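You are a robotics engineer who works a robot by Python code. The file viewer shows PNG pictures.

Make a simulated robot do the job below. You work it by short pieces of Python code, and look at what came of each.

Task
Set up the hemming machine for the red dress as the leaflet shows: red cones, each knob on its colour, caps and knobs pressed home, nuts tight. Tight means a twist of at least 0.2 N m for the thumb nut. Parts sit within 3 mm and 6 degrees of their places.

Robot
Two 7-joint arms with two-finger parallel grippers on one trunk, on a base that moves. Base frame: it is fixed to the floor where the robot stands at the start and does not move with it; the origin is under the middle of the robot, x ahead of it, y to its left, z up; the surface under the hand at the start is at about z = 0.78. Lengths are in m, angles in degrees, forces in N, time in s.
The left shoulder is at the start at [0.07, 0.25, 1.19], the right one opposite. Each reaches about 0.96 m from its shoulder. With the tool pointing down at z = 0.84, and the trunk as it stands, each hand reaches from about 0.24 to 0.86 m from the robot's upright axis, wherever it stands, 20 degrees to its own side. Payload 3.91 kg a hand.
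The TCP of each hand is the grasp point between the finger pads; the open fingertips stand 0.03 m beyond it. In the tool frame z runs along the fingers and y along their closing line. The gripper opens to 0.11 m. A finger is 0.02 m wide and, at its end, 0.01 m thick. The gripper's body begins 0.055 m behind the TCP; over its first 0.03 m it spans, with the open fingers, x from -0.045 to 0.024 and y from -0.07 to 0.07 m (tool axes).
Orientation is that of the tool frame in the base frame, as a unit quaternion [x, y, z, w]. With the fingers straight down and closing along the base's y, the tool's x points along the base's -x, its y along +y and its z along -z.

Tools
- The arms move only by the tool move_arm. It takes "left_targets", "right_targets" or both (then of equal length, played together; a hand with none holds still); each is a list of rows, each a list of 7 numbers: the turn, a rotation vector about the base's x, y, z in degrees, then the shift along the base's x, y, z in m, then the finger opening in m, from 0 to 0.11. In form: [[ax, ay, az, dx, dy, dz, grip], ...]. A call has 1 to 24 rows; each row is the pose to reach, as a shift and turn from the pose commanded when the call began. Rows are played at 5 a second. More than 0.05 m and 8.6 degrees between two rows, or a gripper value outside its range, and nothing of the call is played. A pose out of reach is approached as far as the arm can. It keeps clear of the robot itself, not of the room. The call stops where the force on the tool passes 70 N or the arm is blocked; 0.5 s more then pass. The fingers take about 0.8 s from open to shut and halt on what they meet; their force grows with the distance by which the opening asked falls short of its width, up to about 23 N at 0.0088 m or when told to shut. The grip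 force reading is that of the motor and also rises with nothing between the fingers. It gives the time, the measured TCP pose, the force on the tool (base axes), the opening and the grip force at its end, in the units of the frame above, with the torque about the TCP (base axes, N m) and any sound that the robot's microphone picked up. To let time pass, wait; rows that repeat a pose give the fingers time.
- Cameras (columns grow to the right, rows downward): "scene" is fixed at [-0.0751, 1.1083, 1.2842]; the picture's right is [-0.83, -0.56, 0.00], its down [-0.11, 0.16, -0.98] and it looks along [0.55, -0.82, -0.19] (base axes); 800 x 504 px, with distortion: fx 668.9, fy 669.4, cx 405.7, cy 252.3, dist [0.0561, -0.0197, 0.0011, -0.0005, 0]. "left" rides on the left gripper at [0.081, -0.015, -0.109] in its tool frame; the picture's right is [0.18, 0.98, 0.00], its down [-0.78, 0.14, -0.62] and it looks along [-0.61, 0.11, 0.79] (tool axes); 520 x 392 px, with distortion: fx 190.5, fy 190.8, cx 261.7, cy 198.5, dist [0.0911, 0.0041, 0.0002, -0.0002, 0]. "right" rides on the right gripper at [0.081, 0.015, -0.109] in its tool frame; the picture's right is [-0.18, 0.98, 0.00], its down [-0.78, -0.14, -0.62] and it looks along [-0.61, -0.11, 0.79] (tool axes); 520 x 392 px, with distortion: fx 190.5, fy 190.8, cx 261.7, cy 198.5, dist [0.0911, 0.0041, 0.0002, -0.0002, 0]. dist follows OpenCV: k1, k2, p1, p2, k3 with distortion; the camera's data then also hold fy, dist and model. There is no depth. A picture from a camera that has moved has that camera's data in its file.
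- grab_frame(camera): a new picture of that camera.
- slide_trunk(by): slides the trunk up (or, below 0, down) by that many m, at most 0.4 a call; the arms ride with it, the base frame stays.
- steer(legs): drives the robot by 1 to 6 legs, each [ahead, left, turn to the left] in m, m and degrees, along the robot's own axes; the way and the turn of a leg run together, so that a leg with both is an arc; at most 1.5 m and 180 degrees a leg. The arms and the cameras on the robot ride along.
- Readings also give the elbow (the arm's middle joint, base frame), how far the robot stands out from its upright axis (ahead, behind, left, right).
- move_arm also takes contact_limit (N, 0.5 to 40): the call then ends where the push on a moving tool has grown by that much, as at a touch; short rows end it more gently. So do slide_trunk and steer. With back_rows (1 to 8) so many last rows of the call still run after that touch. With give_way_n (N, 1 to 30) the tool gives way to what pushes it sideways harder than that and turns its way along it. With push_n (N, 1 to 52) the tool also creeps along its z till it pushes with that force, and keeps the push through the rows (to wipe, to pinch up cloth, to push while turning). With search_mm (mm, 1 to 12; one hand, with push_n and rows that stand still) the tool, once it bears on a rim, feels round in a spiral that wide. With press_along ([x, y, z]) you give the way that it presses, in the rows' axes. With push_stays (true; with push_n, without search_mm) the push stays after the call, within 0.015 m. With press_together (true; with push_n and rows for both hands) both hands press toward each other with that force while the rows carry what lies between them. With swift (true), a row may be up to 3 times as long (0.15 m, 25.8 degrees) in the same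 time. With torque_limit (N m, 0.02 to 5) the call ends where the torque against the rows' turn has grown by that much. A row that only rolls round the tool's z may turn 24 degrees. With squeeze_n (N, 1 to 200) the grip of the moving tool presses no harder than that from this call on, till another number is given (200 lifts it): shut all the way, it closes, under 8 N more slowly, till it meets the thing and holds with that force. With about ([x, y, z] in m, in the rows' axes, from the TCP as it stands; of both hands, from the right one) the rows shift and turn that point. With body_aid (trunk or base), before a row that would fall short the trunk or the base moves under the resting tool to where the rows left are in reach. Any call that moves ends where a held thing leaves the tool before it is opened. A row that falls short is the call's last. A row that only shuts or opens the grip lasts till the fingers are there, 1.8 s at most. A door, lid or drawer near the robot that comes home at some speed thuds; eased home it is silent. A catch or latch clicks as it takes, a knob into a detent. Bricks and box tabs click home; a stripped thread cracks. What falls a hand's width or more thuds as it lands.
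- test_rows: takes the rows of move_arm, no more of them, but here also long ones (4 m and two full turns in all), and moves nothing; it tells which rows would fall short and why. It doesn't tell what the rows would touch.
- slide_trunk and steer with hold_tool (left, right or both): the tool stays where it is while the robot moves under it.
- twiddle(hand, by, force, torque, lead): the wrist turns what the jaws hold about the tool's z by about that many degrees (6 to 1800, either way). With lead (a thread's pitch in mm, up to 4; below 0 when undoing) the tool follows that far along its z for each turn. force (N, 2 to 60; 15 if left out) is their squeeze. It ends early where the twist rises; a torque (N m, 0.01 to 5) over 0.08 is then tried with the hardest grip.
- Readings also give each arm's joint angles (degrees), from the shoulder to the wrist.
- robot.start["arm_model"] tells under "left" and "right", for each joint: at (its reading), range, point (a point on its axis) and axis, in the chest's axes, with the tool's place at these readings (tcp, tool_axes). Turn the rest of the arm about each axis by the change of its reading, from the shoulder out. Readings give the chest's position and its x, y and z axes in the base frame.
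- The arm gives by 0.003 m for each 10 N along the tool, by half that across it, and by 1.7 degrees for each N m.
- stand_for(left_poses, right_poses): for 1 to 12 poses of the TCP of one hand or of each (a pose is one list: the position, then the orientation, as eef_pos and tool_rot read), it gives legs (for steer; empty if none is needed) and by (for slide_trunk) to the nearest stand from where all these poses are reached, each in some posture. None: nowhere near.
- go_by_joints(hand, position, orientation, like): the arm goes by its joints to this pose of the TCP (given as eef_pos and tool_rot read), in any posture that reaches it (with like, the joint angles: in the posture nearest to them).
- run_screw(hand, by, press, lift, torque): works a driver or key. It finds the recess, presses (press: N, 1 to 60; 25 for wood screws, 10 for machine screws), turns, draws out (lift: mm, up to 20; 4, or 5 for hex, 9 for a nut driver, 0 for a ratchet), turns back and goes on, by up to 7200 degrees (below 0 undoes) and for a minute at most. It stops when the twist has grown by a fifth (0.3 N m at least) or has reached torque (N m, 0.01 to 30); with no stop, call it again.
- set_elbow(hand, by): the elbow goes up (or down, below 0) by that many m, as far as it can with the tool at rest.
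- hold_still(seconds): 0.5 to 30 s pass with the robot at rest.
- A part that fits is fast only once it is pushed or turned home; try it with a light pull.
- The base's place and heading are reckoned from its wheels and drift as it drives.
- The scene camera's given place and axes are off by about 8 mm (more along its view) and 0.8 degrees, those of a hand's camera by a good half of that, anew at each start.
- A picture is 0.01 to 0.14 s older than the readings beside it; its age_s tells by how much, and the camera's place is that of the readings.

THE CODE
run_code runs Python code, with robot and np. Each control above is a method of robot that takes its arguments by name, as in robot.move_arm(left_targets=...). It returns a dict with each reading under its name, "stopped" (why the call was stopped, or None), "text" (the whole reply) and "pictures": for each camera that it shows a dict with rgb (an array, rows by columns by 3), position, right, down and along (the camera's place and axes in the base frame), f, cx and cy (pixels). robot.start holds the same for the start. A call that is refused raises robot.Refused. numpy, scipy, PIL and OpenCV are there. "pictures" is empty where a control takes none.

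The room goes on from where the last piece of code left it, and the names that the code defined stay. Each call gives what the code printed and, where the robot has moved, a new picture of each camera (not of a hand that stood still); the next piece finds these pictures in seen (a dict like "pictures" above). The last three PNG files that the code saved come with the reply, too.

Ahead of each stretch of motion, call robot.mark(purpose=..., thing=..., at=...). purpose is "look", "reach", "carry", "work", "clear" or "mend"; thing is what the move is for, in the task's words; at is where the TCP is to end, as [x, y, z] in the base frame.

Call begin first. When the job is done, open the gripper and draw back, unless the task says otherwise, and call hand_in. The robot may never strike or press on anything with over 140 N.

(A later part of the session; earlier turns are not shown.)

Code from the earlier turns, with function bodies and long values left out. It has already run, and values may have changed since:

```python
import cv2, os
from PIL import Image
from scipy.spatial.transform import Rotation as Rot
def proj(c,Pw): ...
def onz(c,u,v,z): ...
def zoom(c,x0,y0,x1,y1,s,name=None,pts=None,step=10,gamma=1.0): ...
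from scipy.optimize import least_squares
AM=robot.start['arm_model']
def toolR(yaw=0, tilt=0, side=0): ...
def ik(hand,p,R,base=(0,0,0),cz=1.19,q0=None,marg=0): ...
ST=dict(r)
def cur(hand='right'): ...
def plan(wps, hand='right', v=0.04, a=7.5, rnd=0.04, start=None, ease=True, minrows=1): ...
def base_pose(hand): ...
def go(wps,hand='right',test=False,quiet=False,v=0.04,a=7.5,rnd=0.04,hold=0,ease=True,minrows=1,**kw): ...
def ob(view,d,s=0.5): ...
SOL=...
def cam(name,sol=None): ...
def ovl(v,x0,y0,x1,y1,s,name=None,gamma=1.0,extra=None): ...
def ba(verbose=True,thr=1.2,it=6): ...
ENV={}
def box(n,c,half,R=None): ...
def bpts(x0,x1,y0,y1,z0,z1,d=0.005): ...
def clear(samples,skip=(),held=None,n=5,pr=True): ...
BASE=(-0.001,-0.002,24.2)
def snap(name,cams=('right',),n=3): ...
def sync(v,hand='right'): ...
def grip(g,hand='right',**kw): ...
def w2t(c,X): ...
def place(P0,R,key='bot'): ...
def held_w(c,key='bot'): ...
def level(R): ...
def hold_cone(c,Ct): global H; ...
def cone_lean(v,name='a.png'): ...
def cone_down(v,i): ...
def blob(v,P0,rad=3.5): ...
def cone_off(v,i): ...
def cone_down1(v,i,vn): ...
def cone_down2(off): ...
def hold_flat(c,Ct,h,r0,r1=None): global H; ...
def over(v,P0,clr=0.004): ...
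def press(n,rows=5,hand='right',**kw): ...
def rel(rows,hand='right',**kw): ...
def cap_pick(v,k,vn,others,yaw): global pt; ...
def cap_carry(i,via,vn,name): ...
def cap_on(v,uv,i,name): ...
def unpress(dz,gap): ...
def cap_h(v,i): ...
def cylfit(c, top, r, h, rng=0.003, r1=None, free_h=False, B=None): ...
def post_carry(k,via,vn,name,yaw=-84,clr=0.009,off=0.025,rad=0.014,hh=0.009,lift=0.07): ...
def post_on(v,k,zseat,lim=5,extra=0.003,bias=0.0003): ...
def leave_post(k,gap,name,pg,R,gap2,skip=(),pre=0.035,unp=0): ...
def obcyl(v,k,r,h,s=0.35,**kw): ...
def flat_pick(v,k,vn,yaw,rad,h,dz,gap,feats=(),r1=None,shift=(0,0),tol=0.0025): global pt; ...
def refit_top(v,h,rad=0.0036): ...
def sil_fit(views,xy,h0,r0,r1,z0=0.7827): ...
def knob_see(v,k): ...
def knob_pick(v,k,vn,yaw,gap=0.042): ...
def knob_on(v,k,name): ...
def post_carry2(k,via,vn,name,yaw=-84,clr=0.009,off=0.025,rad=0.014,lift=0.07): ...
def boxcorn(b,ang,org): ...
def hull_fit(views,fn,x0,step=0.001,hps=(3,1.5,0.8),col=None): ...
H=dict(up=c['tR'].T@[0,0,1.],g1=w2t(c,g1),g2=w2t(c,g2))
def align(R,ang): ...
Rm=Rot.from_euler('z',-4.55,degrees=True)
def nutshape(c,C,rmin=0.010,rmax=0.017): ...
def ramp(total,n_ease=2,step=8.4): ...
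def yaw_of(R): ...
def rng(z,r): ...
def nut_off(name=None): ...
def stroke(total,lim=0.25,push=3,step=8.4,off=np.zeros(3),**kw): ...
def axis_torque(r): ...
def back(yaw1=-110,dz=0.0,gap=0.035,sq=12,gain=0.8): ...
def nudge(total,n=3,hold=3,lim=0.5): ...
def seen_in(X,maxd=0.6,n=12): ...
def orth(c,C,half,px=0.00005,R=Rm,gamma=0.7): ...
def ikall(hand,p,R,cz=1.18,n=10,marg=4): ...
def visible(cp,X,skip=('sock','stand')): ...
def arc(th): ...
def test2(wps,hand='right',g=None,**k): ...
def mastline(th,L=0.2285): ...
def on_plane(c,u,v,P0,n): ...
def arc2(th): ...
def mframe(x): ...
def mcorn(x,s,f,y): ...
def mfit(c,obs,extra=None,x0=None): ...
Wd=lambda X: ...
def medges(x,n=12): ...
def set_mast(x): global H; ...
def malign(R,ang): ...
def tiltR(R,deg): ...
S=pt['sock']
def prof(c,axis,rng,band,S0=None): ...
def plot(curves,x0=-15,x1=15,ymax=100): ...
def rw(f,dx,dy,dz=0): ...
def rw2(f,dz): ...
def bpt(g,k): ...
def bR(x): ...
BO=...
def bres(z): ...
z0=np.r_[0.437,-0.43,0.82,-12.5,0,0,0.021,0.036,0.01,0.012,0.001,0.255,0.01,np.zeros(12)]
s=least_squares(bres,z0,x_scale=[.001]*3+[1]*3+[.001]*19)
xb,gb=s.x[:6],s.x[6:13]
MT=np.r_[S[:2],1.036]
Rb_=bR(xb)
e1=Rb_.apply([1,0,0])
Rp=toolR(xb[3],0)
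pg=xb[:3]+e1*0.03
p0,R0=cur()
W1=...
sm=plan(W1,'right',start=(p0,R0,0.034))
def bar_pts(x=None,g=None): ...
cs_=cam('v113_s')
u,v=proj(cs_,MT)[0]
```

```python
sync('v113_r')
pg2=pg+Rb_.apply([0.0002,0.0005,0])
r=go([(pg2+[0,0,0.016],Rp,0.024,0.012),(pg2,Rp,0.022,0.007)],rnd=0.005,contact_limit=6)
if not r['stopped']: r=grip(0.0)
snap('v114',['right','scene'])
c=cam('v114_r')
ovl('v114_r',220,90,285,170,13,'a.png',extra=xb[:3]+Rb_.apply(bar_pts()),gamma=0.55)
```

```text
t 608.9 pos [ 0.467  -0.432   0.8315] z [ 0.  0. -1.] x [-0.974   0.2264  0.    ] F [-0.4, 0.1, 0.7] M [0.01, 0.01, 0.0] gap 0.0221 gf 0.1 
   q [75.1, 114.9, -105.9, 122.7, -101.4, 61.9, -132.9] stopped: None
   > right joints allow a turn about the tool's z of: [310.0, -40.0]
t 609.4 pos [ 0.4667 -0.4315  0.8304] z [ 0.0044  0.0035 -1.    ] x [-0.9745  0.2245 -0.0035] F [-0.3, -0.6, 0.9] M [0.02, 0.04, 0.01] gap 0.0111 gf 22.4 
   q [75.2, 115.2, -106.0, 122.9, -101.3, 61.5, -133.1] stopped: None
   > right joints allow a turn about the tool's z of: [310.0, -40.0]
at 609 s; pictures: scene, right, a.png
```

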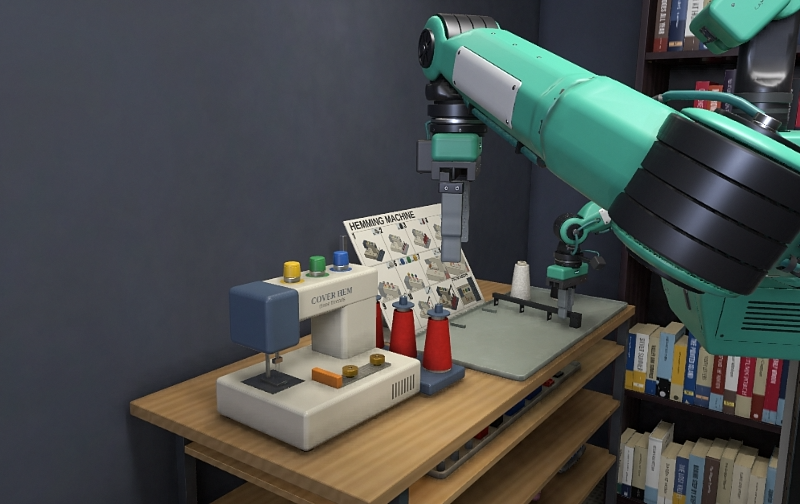

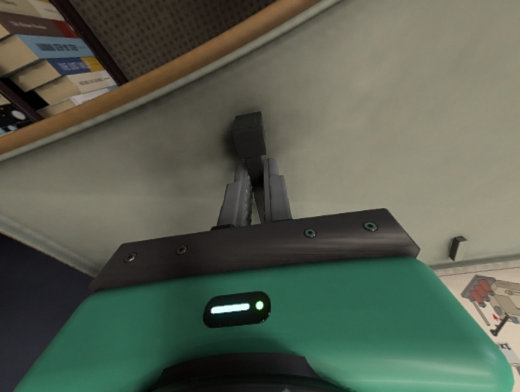

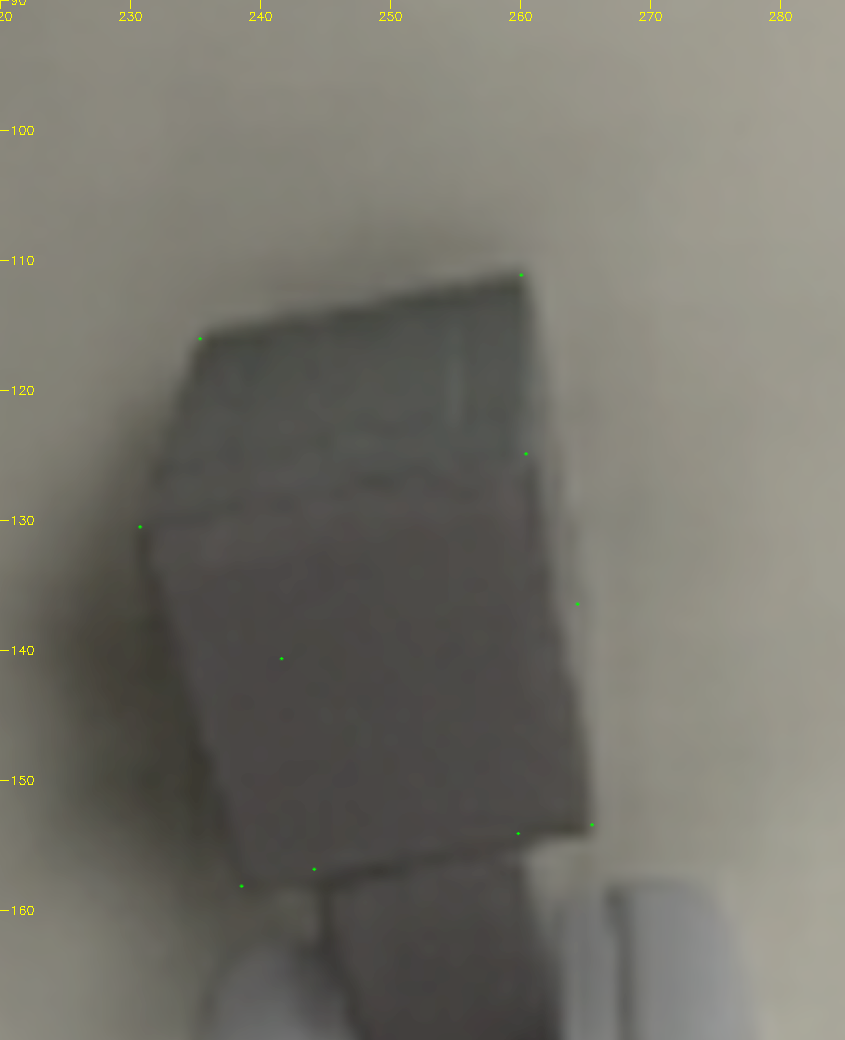

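```python
c=cam('v114_r')
def set_bar(c,P,Rw):
    global H
    Rt=c['tR'].T@Rw.as_matrix(); O=(P-c['tp'])@c['tR']
    pts=np.vstack([bpts(-0.01,0.01,-0.01,0.01,-0.033,0,0.005),bpts(0.01,0.253,-0.006,0.006,-0.0105,-0.0005,0.005)]+[bpts(s-0.001,s+0.001,-0.009,0.009,-0.034,-0.01,0.005) for s in(0.075,0.16,0.245)])
    H=dict(top=O,up=Rt[:,2],fx=Rt[:,0],fy=-Rt[:,1],bot=O-Rt[:,2]*0.033,pts=pts@Rt.T+O,corn=bar_pts()@Rt.T+O)
set_bar(c,xb[:3]+Rb_.apply([0.0002,0.0002,0]),Rot.from_euler('z',xb[3],degrees=True)); ENV.pop('bar',None); ENV.pop('blk',None)
print(H['bot'],H['up'],H['fx'])
MT[2]=1.037
Rl=malign(toolR(-184.55,0),-4.55); print(np.round(Rl.apply(H['fx']),3))
axb=Rm.apply([6.0,-6.0,0]); Rt_=Rot.from_rotvec(np.radians(axb))*Rl; print(np.round(Rt_.apply(H['up']),3))
hov=MT+Rm.apply([-0.024,-0.0015,0.008])
sync('v114_r'); p0,R0=base_pose('right')
W=[(p0+[0,0,0.04],R0,0.0,0.025),(p0+[0.005,0.02,0.13],toolR(-22,0)),(np.array([0.55,-0.27,1.06]),toolR(-95,0)),(np.array([0.655,-0.09,1.115]),toolR(-165,-3)),(place(hov+Rm.apply([-0.025,-0.012,0.02]),Rt_),Rt_,0.0,0.02),(place(hov,Rt_),Rt_,0.0,0.01)]
sm=plan(W,'right',start=(p0,R0,0.0),a=7,v=0.035); cl=clear(sm,(('held','table'),),H['pts'],n=7)
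print([np.round((p+R.apply(H['corn'][-1])),2).tolist() for p,R,g in sm[::2]])
t=test2(W+[(place(MT-[0,0,0.024],Rl),Rl)])
```

```text
[0.0305 0.0003 0.0478] [-0.0036  0.0058 -1.    ] [-1.     -0.002   0.0035]
[-0.997  0.079 -0.   ]
[-0.112 -0.096  0.989]
clear [(12.5, 'mastup', 'held', 35), (21.9, 'rimB', 'held', 0), (28.9, 'rim', 'held', 0), (31.4, 'table', 'fing', 0), (37.1, 'leaf', 'held', 0), (46.6, 'rib2', 'held', 0), (53.9, 'cW', 'held', 6)]
[[0.68, -0.49, 0.83], [0.68, -0.49, 0.88], [0.68, -0.5, 0.94], [0.66, -0.52, 0.97], [0.64, -0.53, 0.98], [0.61, -0.53, 1.0], [0.57, -0.52, 1.02], [0.53, -0.5, 1.04], [0.5, -0.45, 1.05], [0.47, -0.4, 1.06], [0.45, -0.33, 1.07], [0.44, -0.25, 1.08], [0.44, -0.17, 1.08], [0.45, -0.1, 1.08], [0.46, -0.04, 1.08], [0.48, 0.02, 1.07], [0.49, 0.05, 1.06], [0.51, 0.06, 1.05]]
35 rows; every row is in reach
at 609 s; pictures: scene
```

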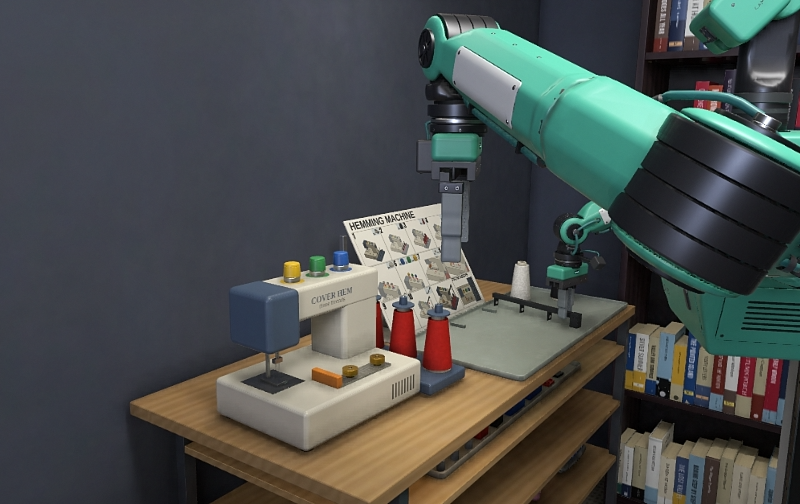

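```python
print(ST['right_elbow'])
def joints_w(q,hand='right',cz=1.18):
    A=AM[hand]; P=np.array(A['point'],float).copy(); X=np.array(A['axis'],float).copy()
    for i in range(7):
        Rr=Rot.from_rotvec(X[i]/np.linalg.norm(X[i])*np.radians(q[i]-A['at'][i]))
        P[i+1:]=Rr.apply(P[i+1:]-P[i])+P[i] if i<6 else P[i+1:]
        if i<6: X[i+1:]=Rr.apply(X[i+1:])
    return Rot.from_euler('z',BASE[2],degrees=True).apply(P+[0.008,-0.003,0])+[BASE[0],BASE[1],cz]
def segd(X,a,b): t=np.clip((X-a)@(b-a)/np.dot(b-a,b-a),0,1); return np.linalg.norm(X-(a+t[:,None]*(b-a)),axis=1).min()
q=np.array(ST['right_joint angles']); print(np.round(joints_w(q)[3],3))
for i,(p,R,g) in enumerate(sm):
    q,e=ik('right',p,R,BASE,cz=1.18,q0=q); J=joints_w(q); X=R.apply(H['pts'])+p
    if i%3==0 or i==len(sm)-1: print(i,np.round(q),np.round(J[3],2),round(segd(X,J[1],J[3]),3),round(segd(X,J[3],J[5]),3))
```

```text
[0.1843, -0.6, 1.2012]
[ 0.185 -0.6    1.215]
0 [  75.  115. -107.  123. -102.   61. -133.] [ 0.19 -0.6   1.21] 0.445 0.205
3 [  77.  119.  -93.  128.  -94.   75. -127.] [ 0.16 -0.6   1.22] 0.385 0.205
6 [  79.  114.  -85.  129.  -89.   84. -104.] [ 0.19 -0.6   1.21] 0.354 0.205
9 [ 81. 107. -80. 129. -87.  90. -76.] [ 0.24 -0.6   1.2 ] 0.346 0.205
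12 [ 82.  99. -75. 127. -84.  95. -49.] [ 0.29 -0.58  1.19] 0.332 0.203
15 [ 84.  90. -73. 124. -83. 100. -22.] [ 0.35 -0.56  1.19] 0.233 0.188
18 [ 86.  80. -72. 119. -84. 102.   4.] [ 0.41 -0.52  1.18] 0.176 0.153
21 [ 89.  71. -72. 113. -85. 104.  28.] [ 0.46 -0.48  1.18] 0.167 0.173
24 [ 91.  61. -73. 106. -87. 105.  50.] [ 0.5  -0.43  1.19] 0.202 0.19
27 [ 91.  54. -74. 100. -89. 103.  63.] [ 0.53 -0.38  1.19] 0.261 0.197
30 [ 91.  47. -74.  94. -92. 100.  73.] [ 0.55 -0.34  1.19] 0.325 0.201
33 [ 90.  43. -75.  89. -94.  98.  73.] [ 0.55 -0.31  1.19] 0.353 0.202
35 [ 90.  42. -75.  87. -95.  97.  72.] [ 0.56 -0.31  1.19] 0.357 0.203
at 609 s; pictures: none, as the robot has not moved
```

```python
robot.mark(purpose='carry',thing='thread bar',at=[float(x) for x in place(MT-[0,0,0.024],Rl)])
r=go(W,a=7,v=0.035)
snap('v115',['right','scene'])
c=cam('v115_r'); cw=H['corn']@c['tR'].T+c['tp']
msq=lambda M:np.array([M+Rm.apply([a*0.006,b*0.006,0]) for a in(1,-1) for b in(1,-1)])
ovl('v115_r',215,65,295,170,10,'a.png',extra=np.vstack([cw,msq(MT)]),gamma=0.7)
cs_=cam('v115_s')
Image.fromarray(zoom(cs_,325,205,465,255,8,gamma=0.6,pts=proj(cs_,np.vstack([cw,msq(MT)])))).save('b.png')
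```

```text
t 617.5 pos [0.7274 0.035  1.091 ] z [ 0.1074  0.0937 -0.9898] x [ 0.9917 -0.0808  0.0999] F [-0.3, 0.2, -0.7] M [0.01, 0.05, 0.04] gap 0.0111 gf 23.1 
   q [92.3, 42.8, -76.3, 86.3, -93.2, 97.8, 71.7] stopped: None
   > right joints allow a turn about the tool's z of: [100.0, -240.0]
at 618 s; pictures: scene, right, a.png, b.png
```

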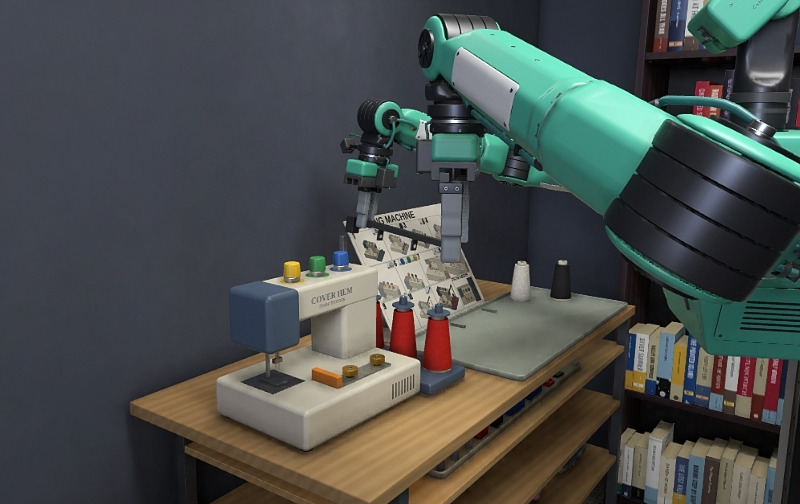

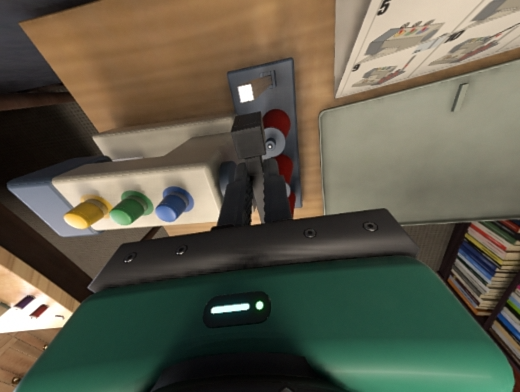

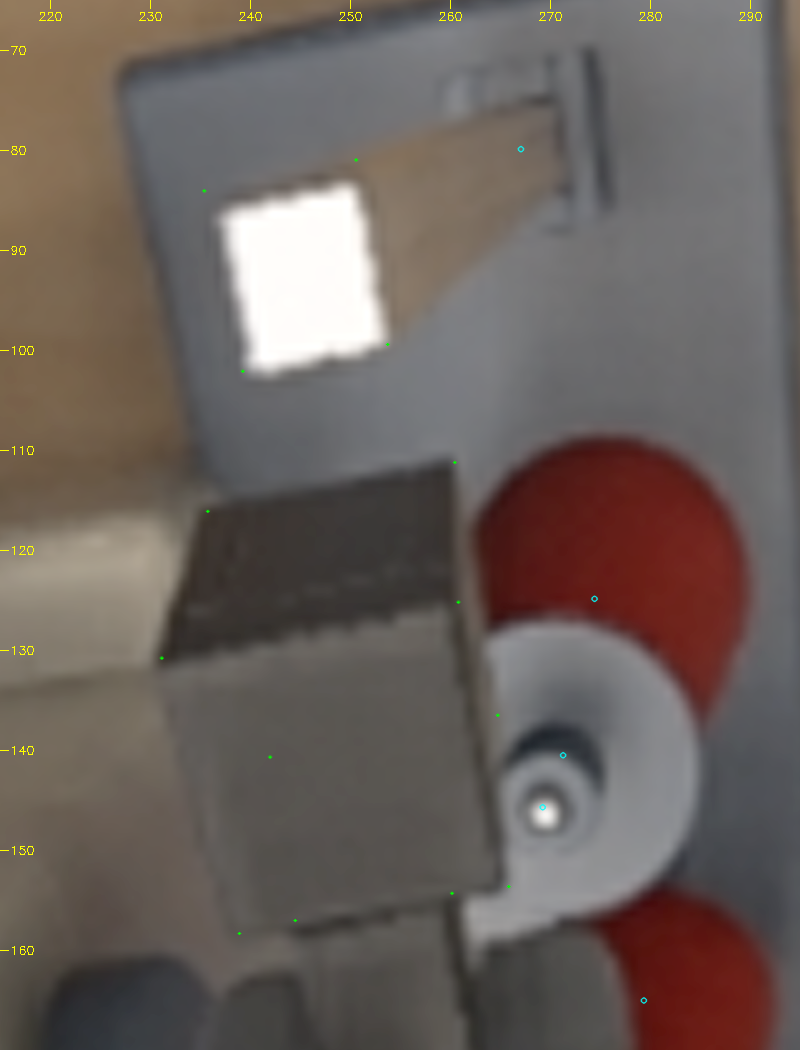

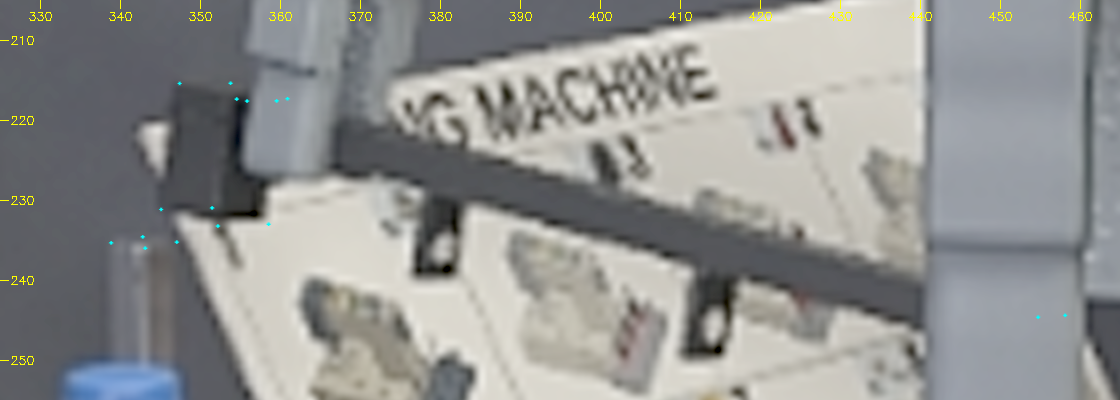

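```python
ob('v115_r',{'p3t':(269.4,146.3,0.4)}); ba(False); pt=SOL['pt']
c=cam('v115_r'); M1=onz(c,245.25,92.9,1.037); print(M1,M1-MT)
sync('v115_r'); p0,R=base_pose('right')
tgt=place(M1+Rm.apply([-0.0015,-0.0015,0.004]),R); print((tgt-p0)*1000)
r=go([(tgt+Rm.apply([-0.004,0,0.0035]),R,0.0,0.009),(tgt,R,0.0,0.003)],rnd=0.003,quiet=True)
r=go([(tgt+[0,0,-0.009],R,0.0,0.0016)],contact_limit=2.5,ease=False)
snap('v116',['right','scene'])
c=cam('v116_r'); cw=H['corn']@c['tR'].T+c['tp']; print(held_w(c)-M1)
ovl('v116_r',215,85,295,170,10,'a.png',extra=np.vstack([cw,msq(M1)]),gamma=0.7)
cs_=cam('v116_s')
Image.fromarray(np.hstack([zoom(cam(v),328,215,362,255,16,gamma=0.6) for v in('v115_s','v116_s')])).save('b.png')
```

```text
v68_r rms 0.65 [('s1b', [1.2, -0.4]), ('s2b', [1.0, -0.6])]
[0.7863 0.0362 1.037 ] [-0.0002 -0.0002  0.    ]
[21.3034 -2.1199 -5.0956]
t 620.4 pos [0.7484 0.0345 1.0798] z [ 0.1074  0.0936 -0.9898] x [ 0.9916 -0.0828  0.0998] F [-0.3, -0.6, -0.2] M [-0.01, -0.04, 0.01] gap 0.0111 gf 23.5 
   q [91.7, 41.9, -76.7, 82.6, -94.2, 96.7, 68.7] stopped: stopped in row 5 (right hand): the force on the tool changed by as much as was asked; the commanded pose now lies on the row's line, as far along as the tool got
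   > right joints allow a turn about the tool's z of: [100.0, -240.0]
   > stopped in row 5 (right hand): the force on the tool changed by as much as was asked; the commanded pose now lies on the row's line, as far along as the tool got
[-0.0029  0.     -0.0011]
at 620 s; pictures: scene, right, a.png, b.png
```

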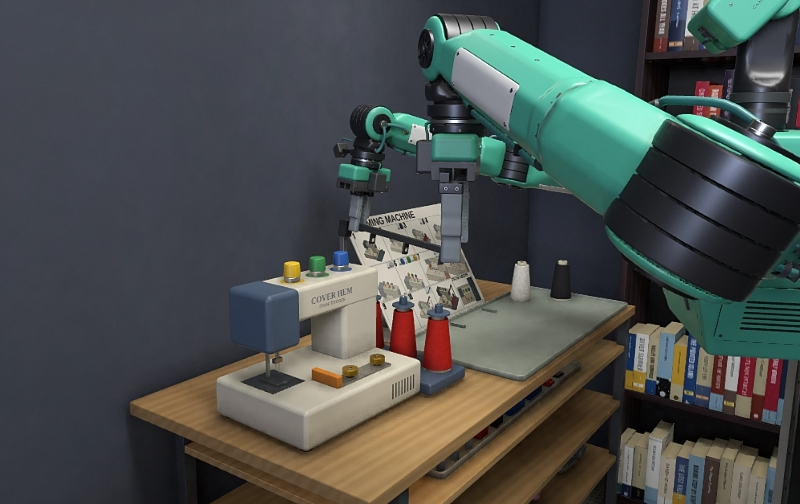

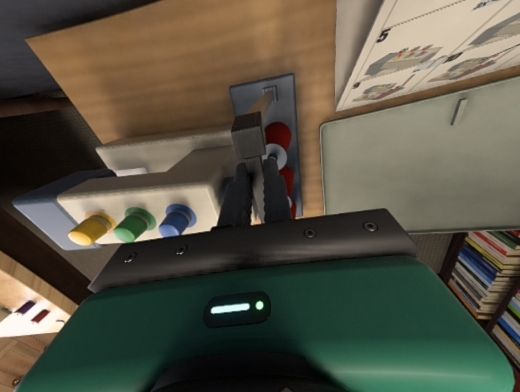

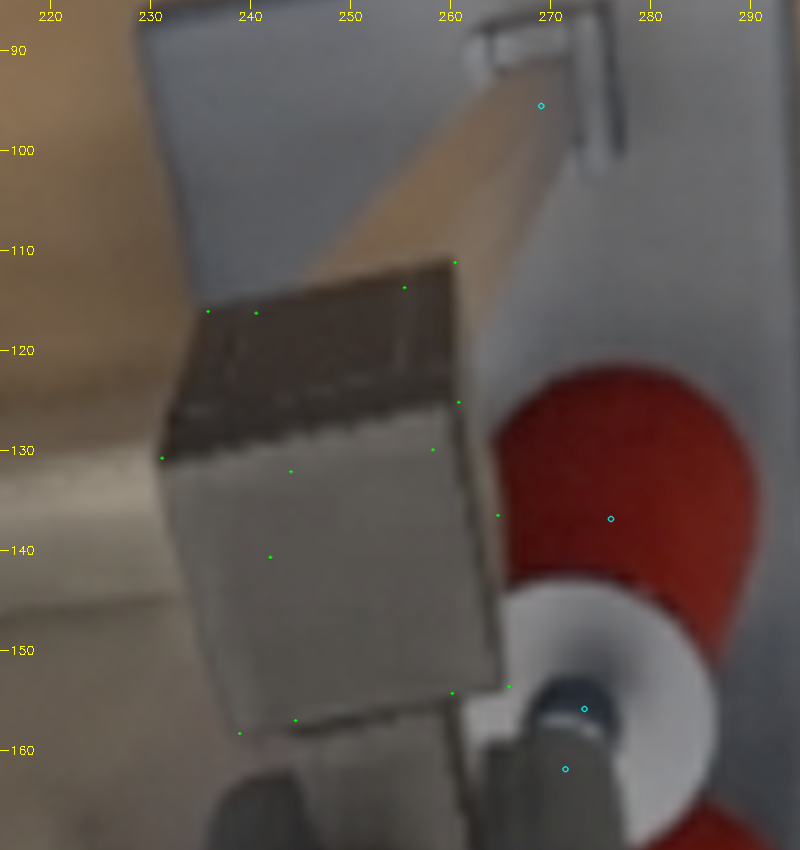

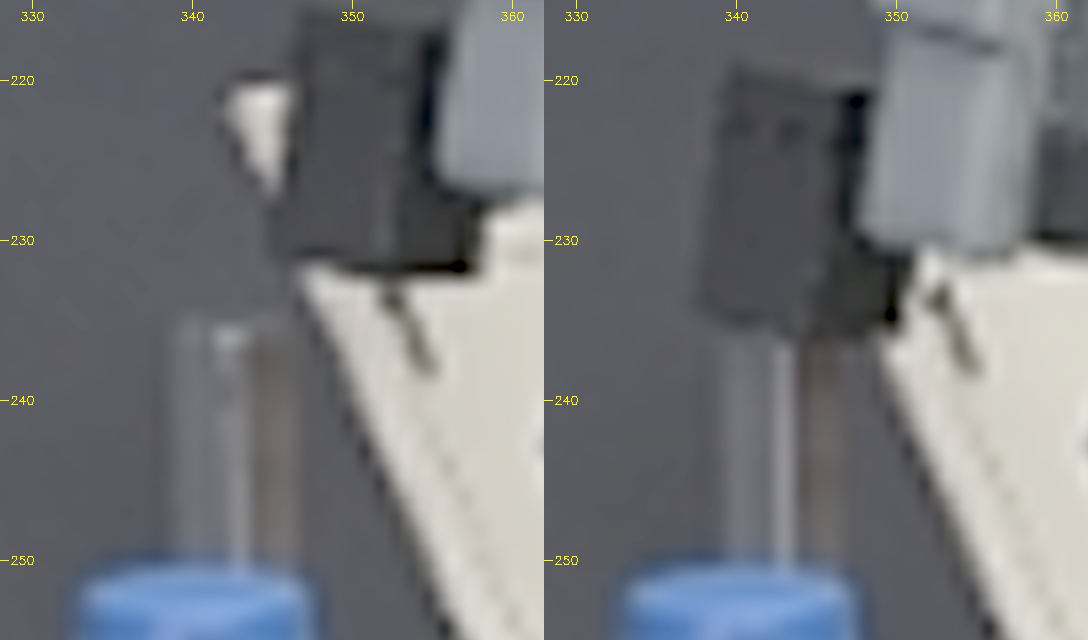

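```python
def patch(c,C,half,px=0.0002):
    n=int(2*half/px); g=(np.arange(n)+0.5)*px-half; A,B=np.meshgrid(g,g)
    X=np.array(C)+Rm.apply(np.c_[-B.ravel(),-A.ravel(),0*A.ravel()]); uv=proj(c,X).astype(np.float32)
    return cv2.remap(c['rgb'],uv[:,0].reshape(n,n),uv[:,1].reshape(n,n),cv2.INTER_CUBIC)
def shift_between(va,vb,C,half=0.018,px=0.0002):
    a=patch(cam(va),C,half,px); b=patch(cam(vb),C,half,px)
    f=lambda im:(lambda g:cv2.GaussianBlur(np.hypot(cv2.Sobel(g,cv2.CV_32F,1,0),cv2.Sobel(g,cv2.CV_32F,0,1)).sum(2),(0,0),2))(np.sqrt(im.astype(np.float32)))
    M=np.eye(2,3,dtype=np.float32); cc,M=cv2.findTransformECC(f(a),f(b),M,cv2.MOTION_TRANSLATION)
    return np.array([-M[1,2],-M[0,2]])*px*1000,cc,np.hstack([a,b])
ims=[]
for k,C in(('KB',[0.6875,0.1694,1.036]),('KG',[0.6925,0.2292,1.036]),('KY',[0.6974,0.289,1.036]),('sock',S)):
    d,cc,im=shift_between('v115_r','v116_r',C); print(k,np.round(d,2),round(cc,2)); ims.append(im)
Image.fromarray(np.vstack([np.hstack(ims[:2]),np.hstack(ims[2:])])).save('a.png')
c=cam('v116_r'); print(Rm.inv().apply(held_w(c)-M1)*1000)
```

```text
KB [ 1.54 -0.94] 0.31
KG [ 4.64 -4.23] 0.63
KY [ 1.05 -0.25] 0.86
sock [0.67 0.68] 0.65
[-2.9114 -0.2105 -1.1226]
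at 620 s; pictures: a.png
```

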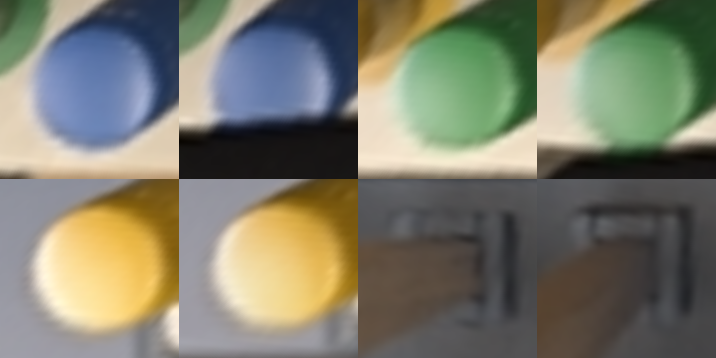

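```python
def rr_(dx,dy,dz): return [0,0,0,*map(float,Rm.apply([dx*1e-3,dy*1e-3,dz*1e-3])),0.0]
rows=[rr_(1.2,0.2,0.3),rr_(2.8,0.7,0.3),rr_(4.3,1.2,0.2),rr_(5.0,1.5,0.1),rr_(5.0,1.5,-0.8),rr_(5.0,1.5,-2.2),rr_(4.9,1.4,-3.6),rr_(4.8,1.3,-4.8)]
r=rel(rows,contact_limit=3)
snap('v117',['right','scene'])
c=cam('v117_r'); cw=H['corn']@c['tR'].T+c['tp']; print(Rm.inv().apply(held_w(c)-M1)*1000)
ovl('v117_r',215,85,295,170,10,'a.png',extra=np.vstack([cw,msq(M1)]),gamma=0.7)
Image.fromarray(np.hstack([zoom(cam(v),328,215,362,255,16,gamma=0.6) for v in('v116_s','v117_s')])).save('b.png')
```

```text
t 622.5 pos [0.7534 0.0361 1.0763] z [ 0.1074  0.0936 -0.9898] x [ 0.9916 -0.0828  0.0998] F [0.1, -0.7, -0.1] M [0.0, -0.04, -0.02] gap 0.0111 gf 23.2 
   q [91.2, 41.6, -76.9, 81.7, -94.5, 96.2, 68.1] stopped: None
   > right joints allow a turn about the tool's z of: [100.0, -240.0]
[ 1.8024  1.2804 -5.4822]
at 622 s; pictures: scene, right, a.png, b.png
```

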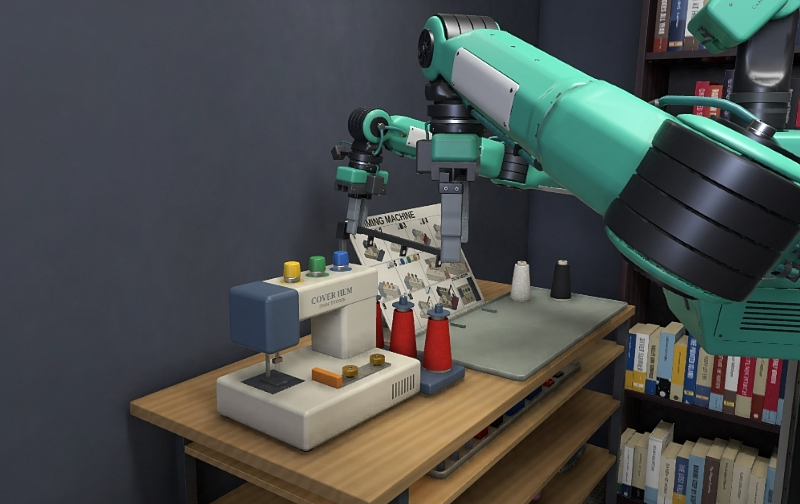

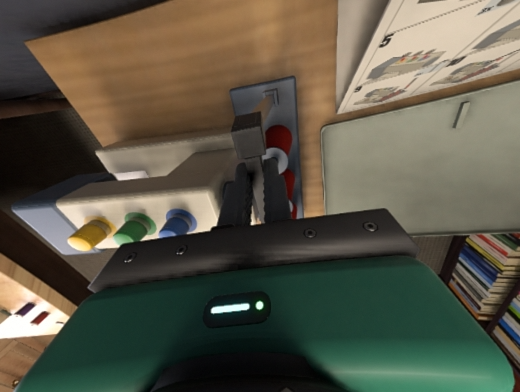

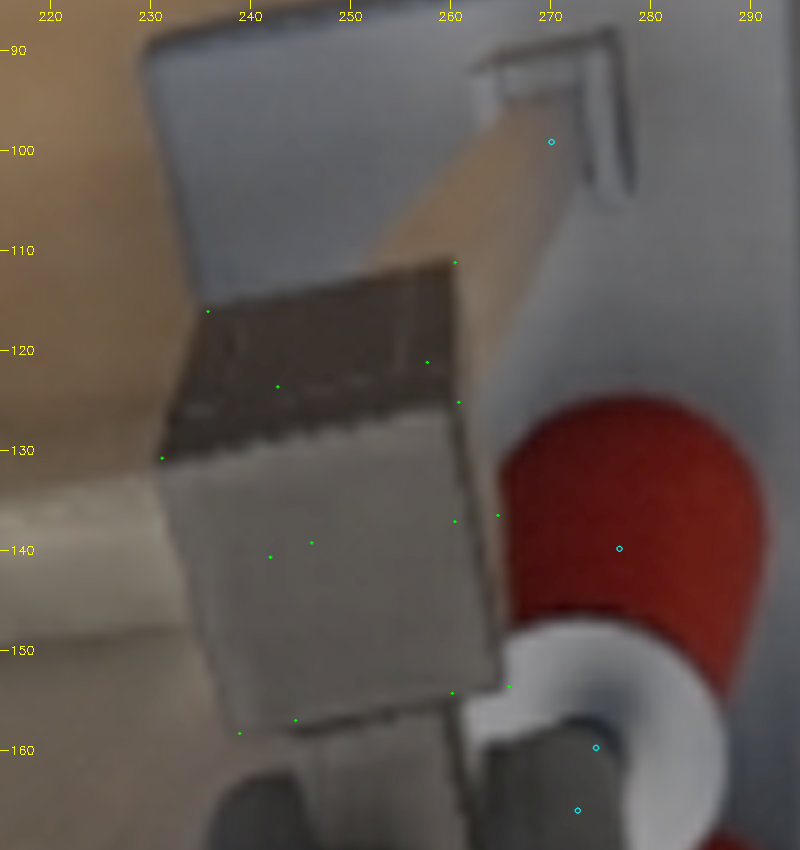

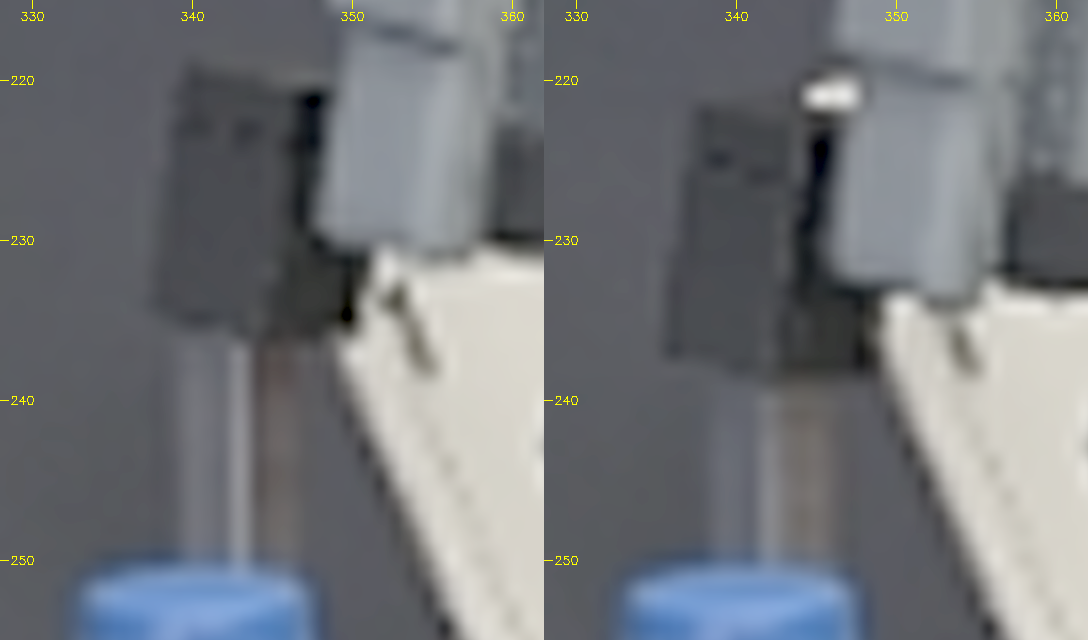

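```python
p,R=cur(); a=R.apply(H['bot']); rvv=(malign(R,-4.55)*R.inv()).as_rotvec(degrees=True); print(rvv)
def rw3(f,dz): return [*map(float,rvv*f),*map(float,Rm.apply([-0.0012*f,-0.0011*f,dz])),0.0]
rows=[rw3(0.2,-0.0003),rw3(0.5,-0.001),rw3(0.8,-0.0025),rw3(1,-0.005)]+[rw3(1,-0.005-0.003*i) for i in range(1,8)]
r=rel(rows,about=[float(x) for x in a],contact_limit=6)
snap('v118',['right','scene'])
c=cam('v118_r'); cw=H['corn']@c['tR'].T+c['tp']; print(Rm.inv().apply(held_w(c)-M1)*1000,c['tR']@H['up'])
ovl('v118_r',215,75,295,170,9,'a.png',extra=cw,gamma=0.7)
Image.fromarray(zoom(cam('v118_s'),325,210,465,270,8,gamma=0.6)).save('b.png')
```

```text
[-5.6964  6.4039  0.0382]
t 625.5 pos [0.7569 0.0366 1.0585] z [-0.0042 -0.0058 -1.    ] x [ 0.9969 -0.078  -0.0038] F [0.5, 0.2, 0.9] M [0.01, -0.02, -0.02] gap 0.0111 gf 22.9 
   q [91.2, 37.3, -78.8, 74.2, -92.5, 101.9, 65.4] stopped: stopped in row 11 (right hand): the force on the tool changed by as much as was asked; the commanded pose now lies on the row's line, as far along as the tool got
   > right joints allow a turn about the tool's z of: [100.0, -230.0]
   > stopped in row 11 (right hand): the force on the tool changed by as much as was asked; the commanded pose now lies on the row's line, as far along as the tool got
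[  1.1485  -1.6638 -25.8367] [-0.0016  0.0003  1.    ]
at 625 s; pictures: scene, right, a.png, b.png
```

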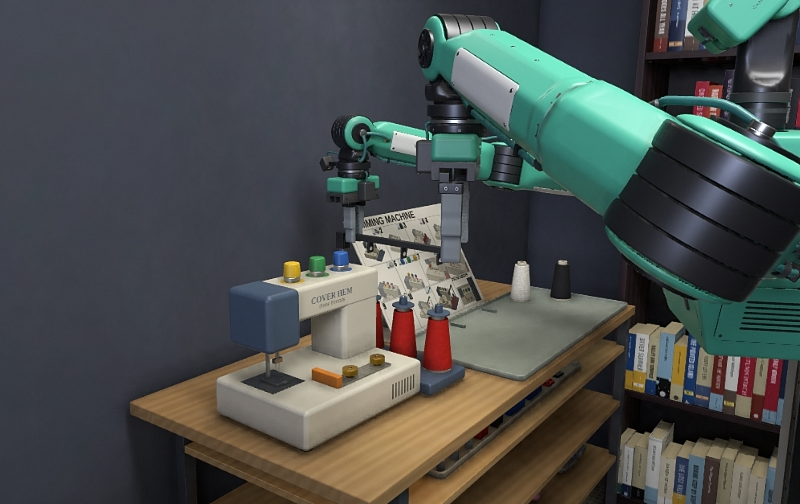

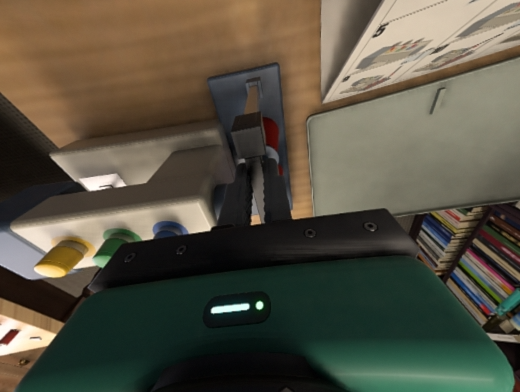

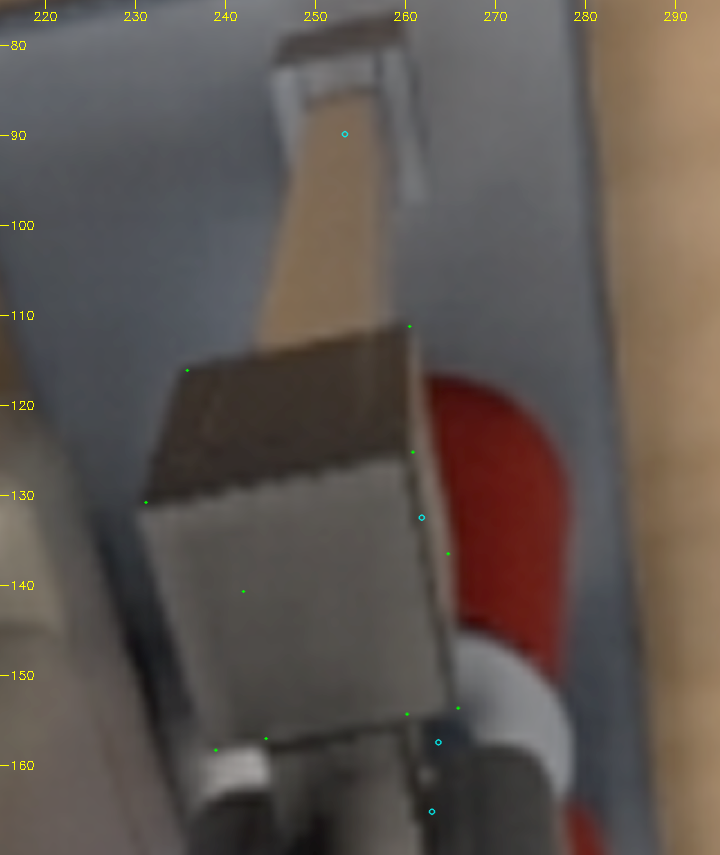

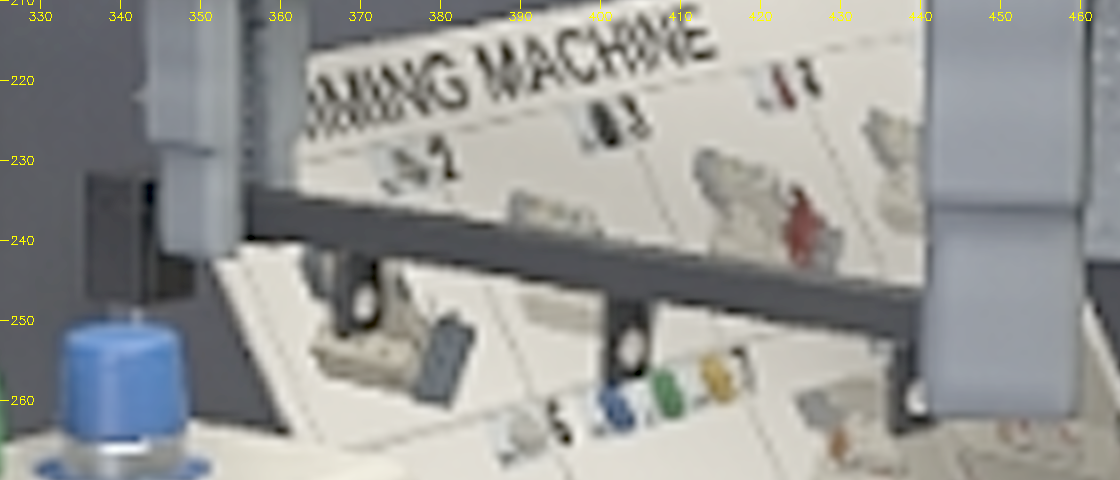

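```python
p0,R0=cur()
pE=p0+[-0.02,-0.01,0.12]
robot.mark(purpose='clear',thing='thread bar',at=[float(x) for x in pE])
r=grip(0.034)
snap('v119',['right','scene'])
r=go([(p0+[0,0,0.045],R0,0.036,0.02),(pE,R0,0.08)])
snap('v120',['right','scene'])
Image.fromarray(np.vstack([zoom(cam(v),325,215,465,270,8,gamma=0.6) for v in('v118_s','v120_s')])).save('b.png')
ovl('v120_r',60,40,380,240,3.5,'a.png',gamma=0.8)
```

```text
t 626.0 pos [0.7575 0.0384 1.0579] z [-0.0023 -0.0079 -1.    ] x [ 0.9968 -0.08   -0.0017] F [0.1, -0.1, -0.4] M [-0.02, 0.0, -0.01] gap 0.0341 gf 0.0 
   q [91.1, 37.3, -78.8, 74.2, -92.6, 101.9, 65.4] stopped: None
   > right joints allow a turn about the tool's z of: [100.0, -230.0]
t 627.8 pos [0.7363 0.0262 1.1789] z [-0.0043 -0.0078 -1.    ] x [ 0.9969 -0.078  -0.0037] F [-0.9, -0.3, 0.2] M [0.03, -0.02, -0.02] gap 0.0801 gf 0.1 
   q [108.1, 37.5, -89.0, 73.2, -79.6, 105.8, 65.8] stopped: None
   > right joints allow a turn about the tool's z of: [110.0, -230.0]
at 628 s; pictures: scene, right, b.png, a.png
```

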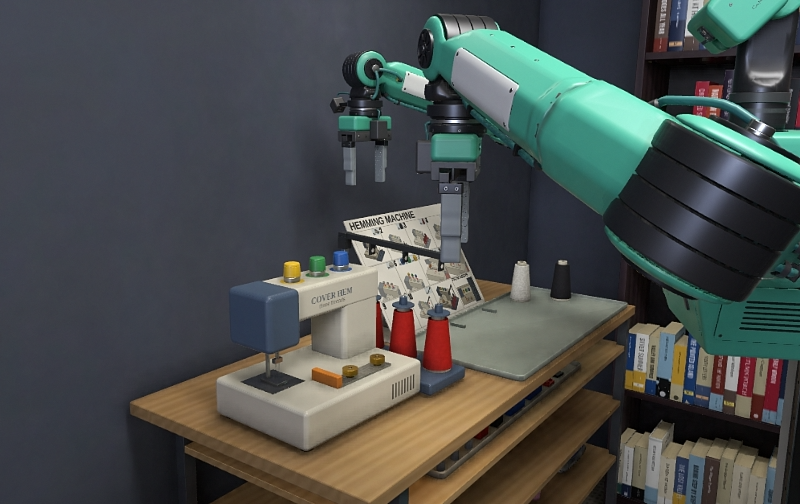

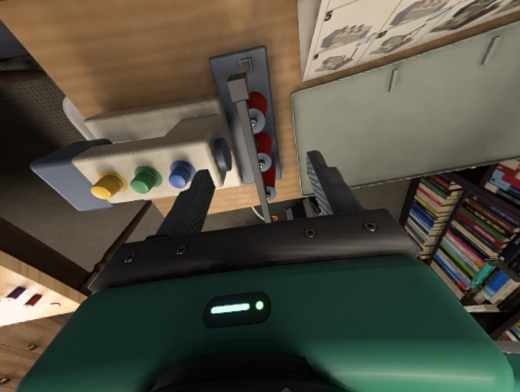

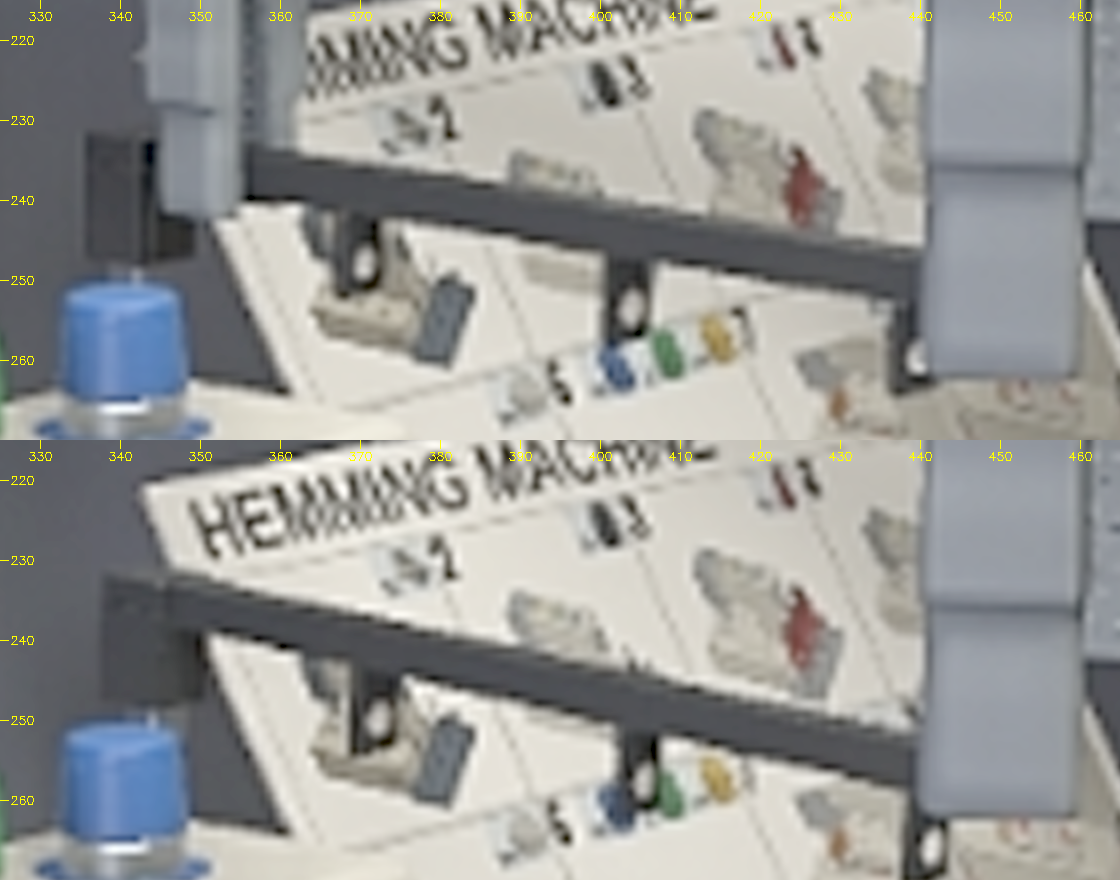

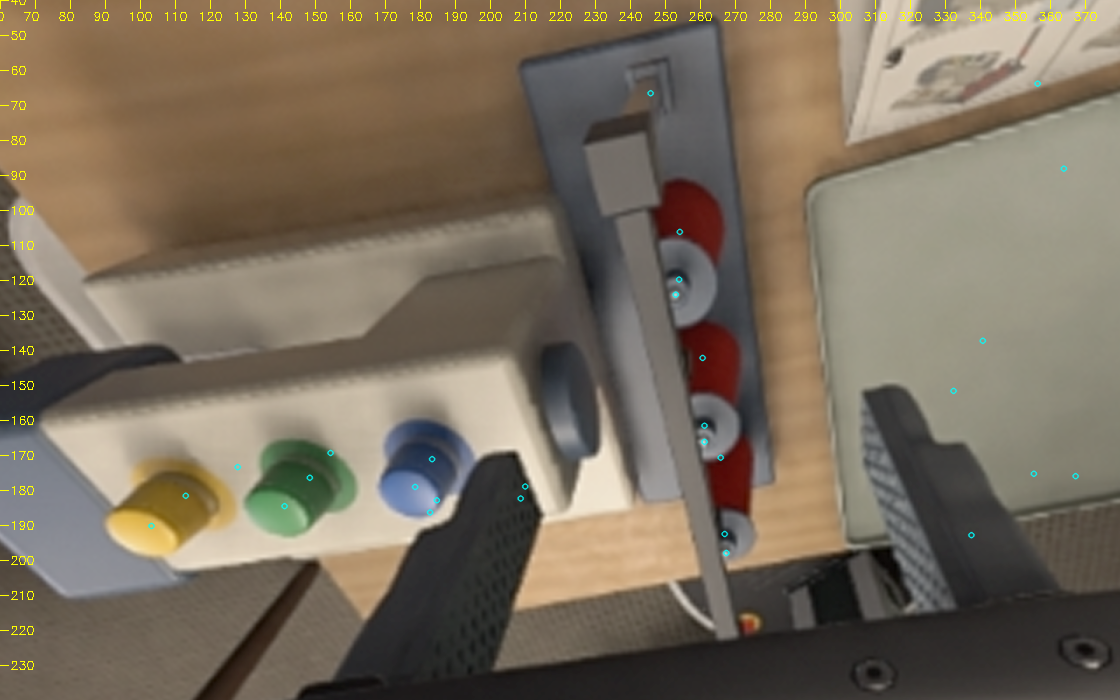

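```python
c=cam('v120_r'); ob('v120_r',{'p3t':(252.9,124.2,0.5),'p2t':(261.0,166.3,0.5),'p1t':(267.3,197.7,0.5)}); ba(False); pt=SOL['pt']; c=cam('v120_r')
def barw(P,Rw): return P+Rw.apply(bar_pts())
nom=np.r_[S[:2],1.0447]; Rn_=Rot.from_euler('z',175.45,degrees=True)
line=np.array([nom+Rn_.apply([s,b*0.006,-0.0005]) for s in np.arange(0.02,0.26,0.02) for b in(1,-1)])
a=zoom(c,215,55,290,225,6,gamma=0.8,pts=proj(c,np.vstack([barw(nom,Rn_),line])))
b=zoom(c,220,66,256,108,17,gamma=0.8,pts=proj(c,barw(nom,Rn_)))
b=np.vstack([b,np.zeros((a.shape[0]-b.shape[0],b.shape[1],3),np.uint8)])
Image.fromarray(np.hstack([a,b])).save('a.png')
Image.fromarray(zoom(cam('v120_s'),215,215,485,420,4.4,gamma=0.8,step=0)).save('b.png')
Image.fromarray(zoom(cam('v120_s'),328,222,372,262,22,gamma=0.6,pts=proj(cam('v120_s'),barw(nom,Rn_)))).save('c.png')
```

```text
v68_r rms 0.65 [('s1b', [1.2, -0.4])]
at 628 s; pictures: a.png, b.png, c.png
```

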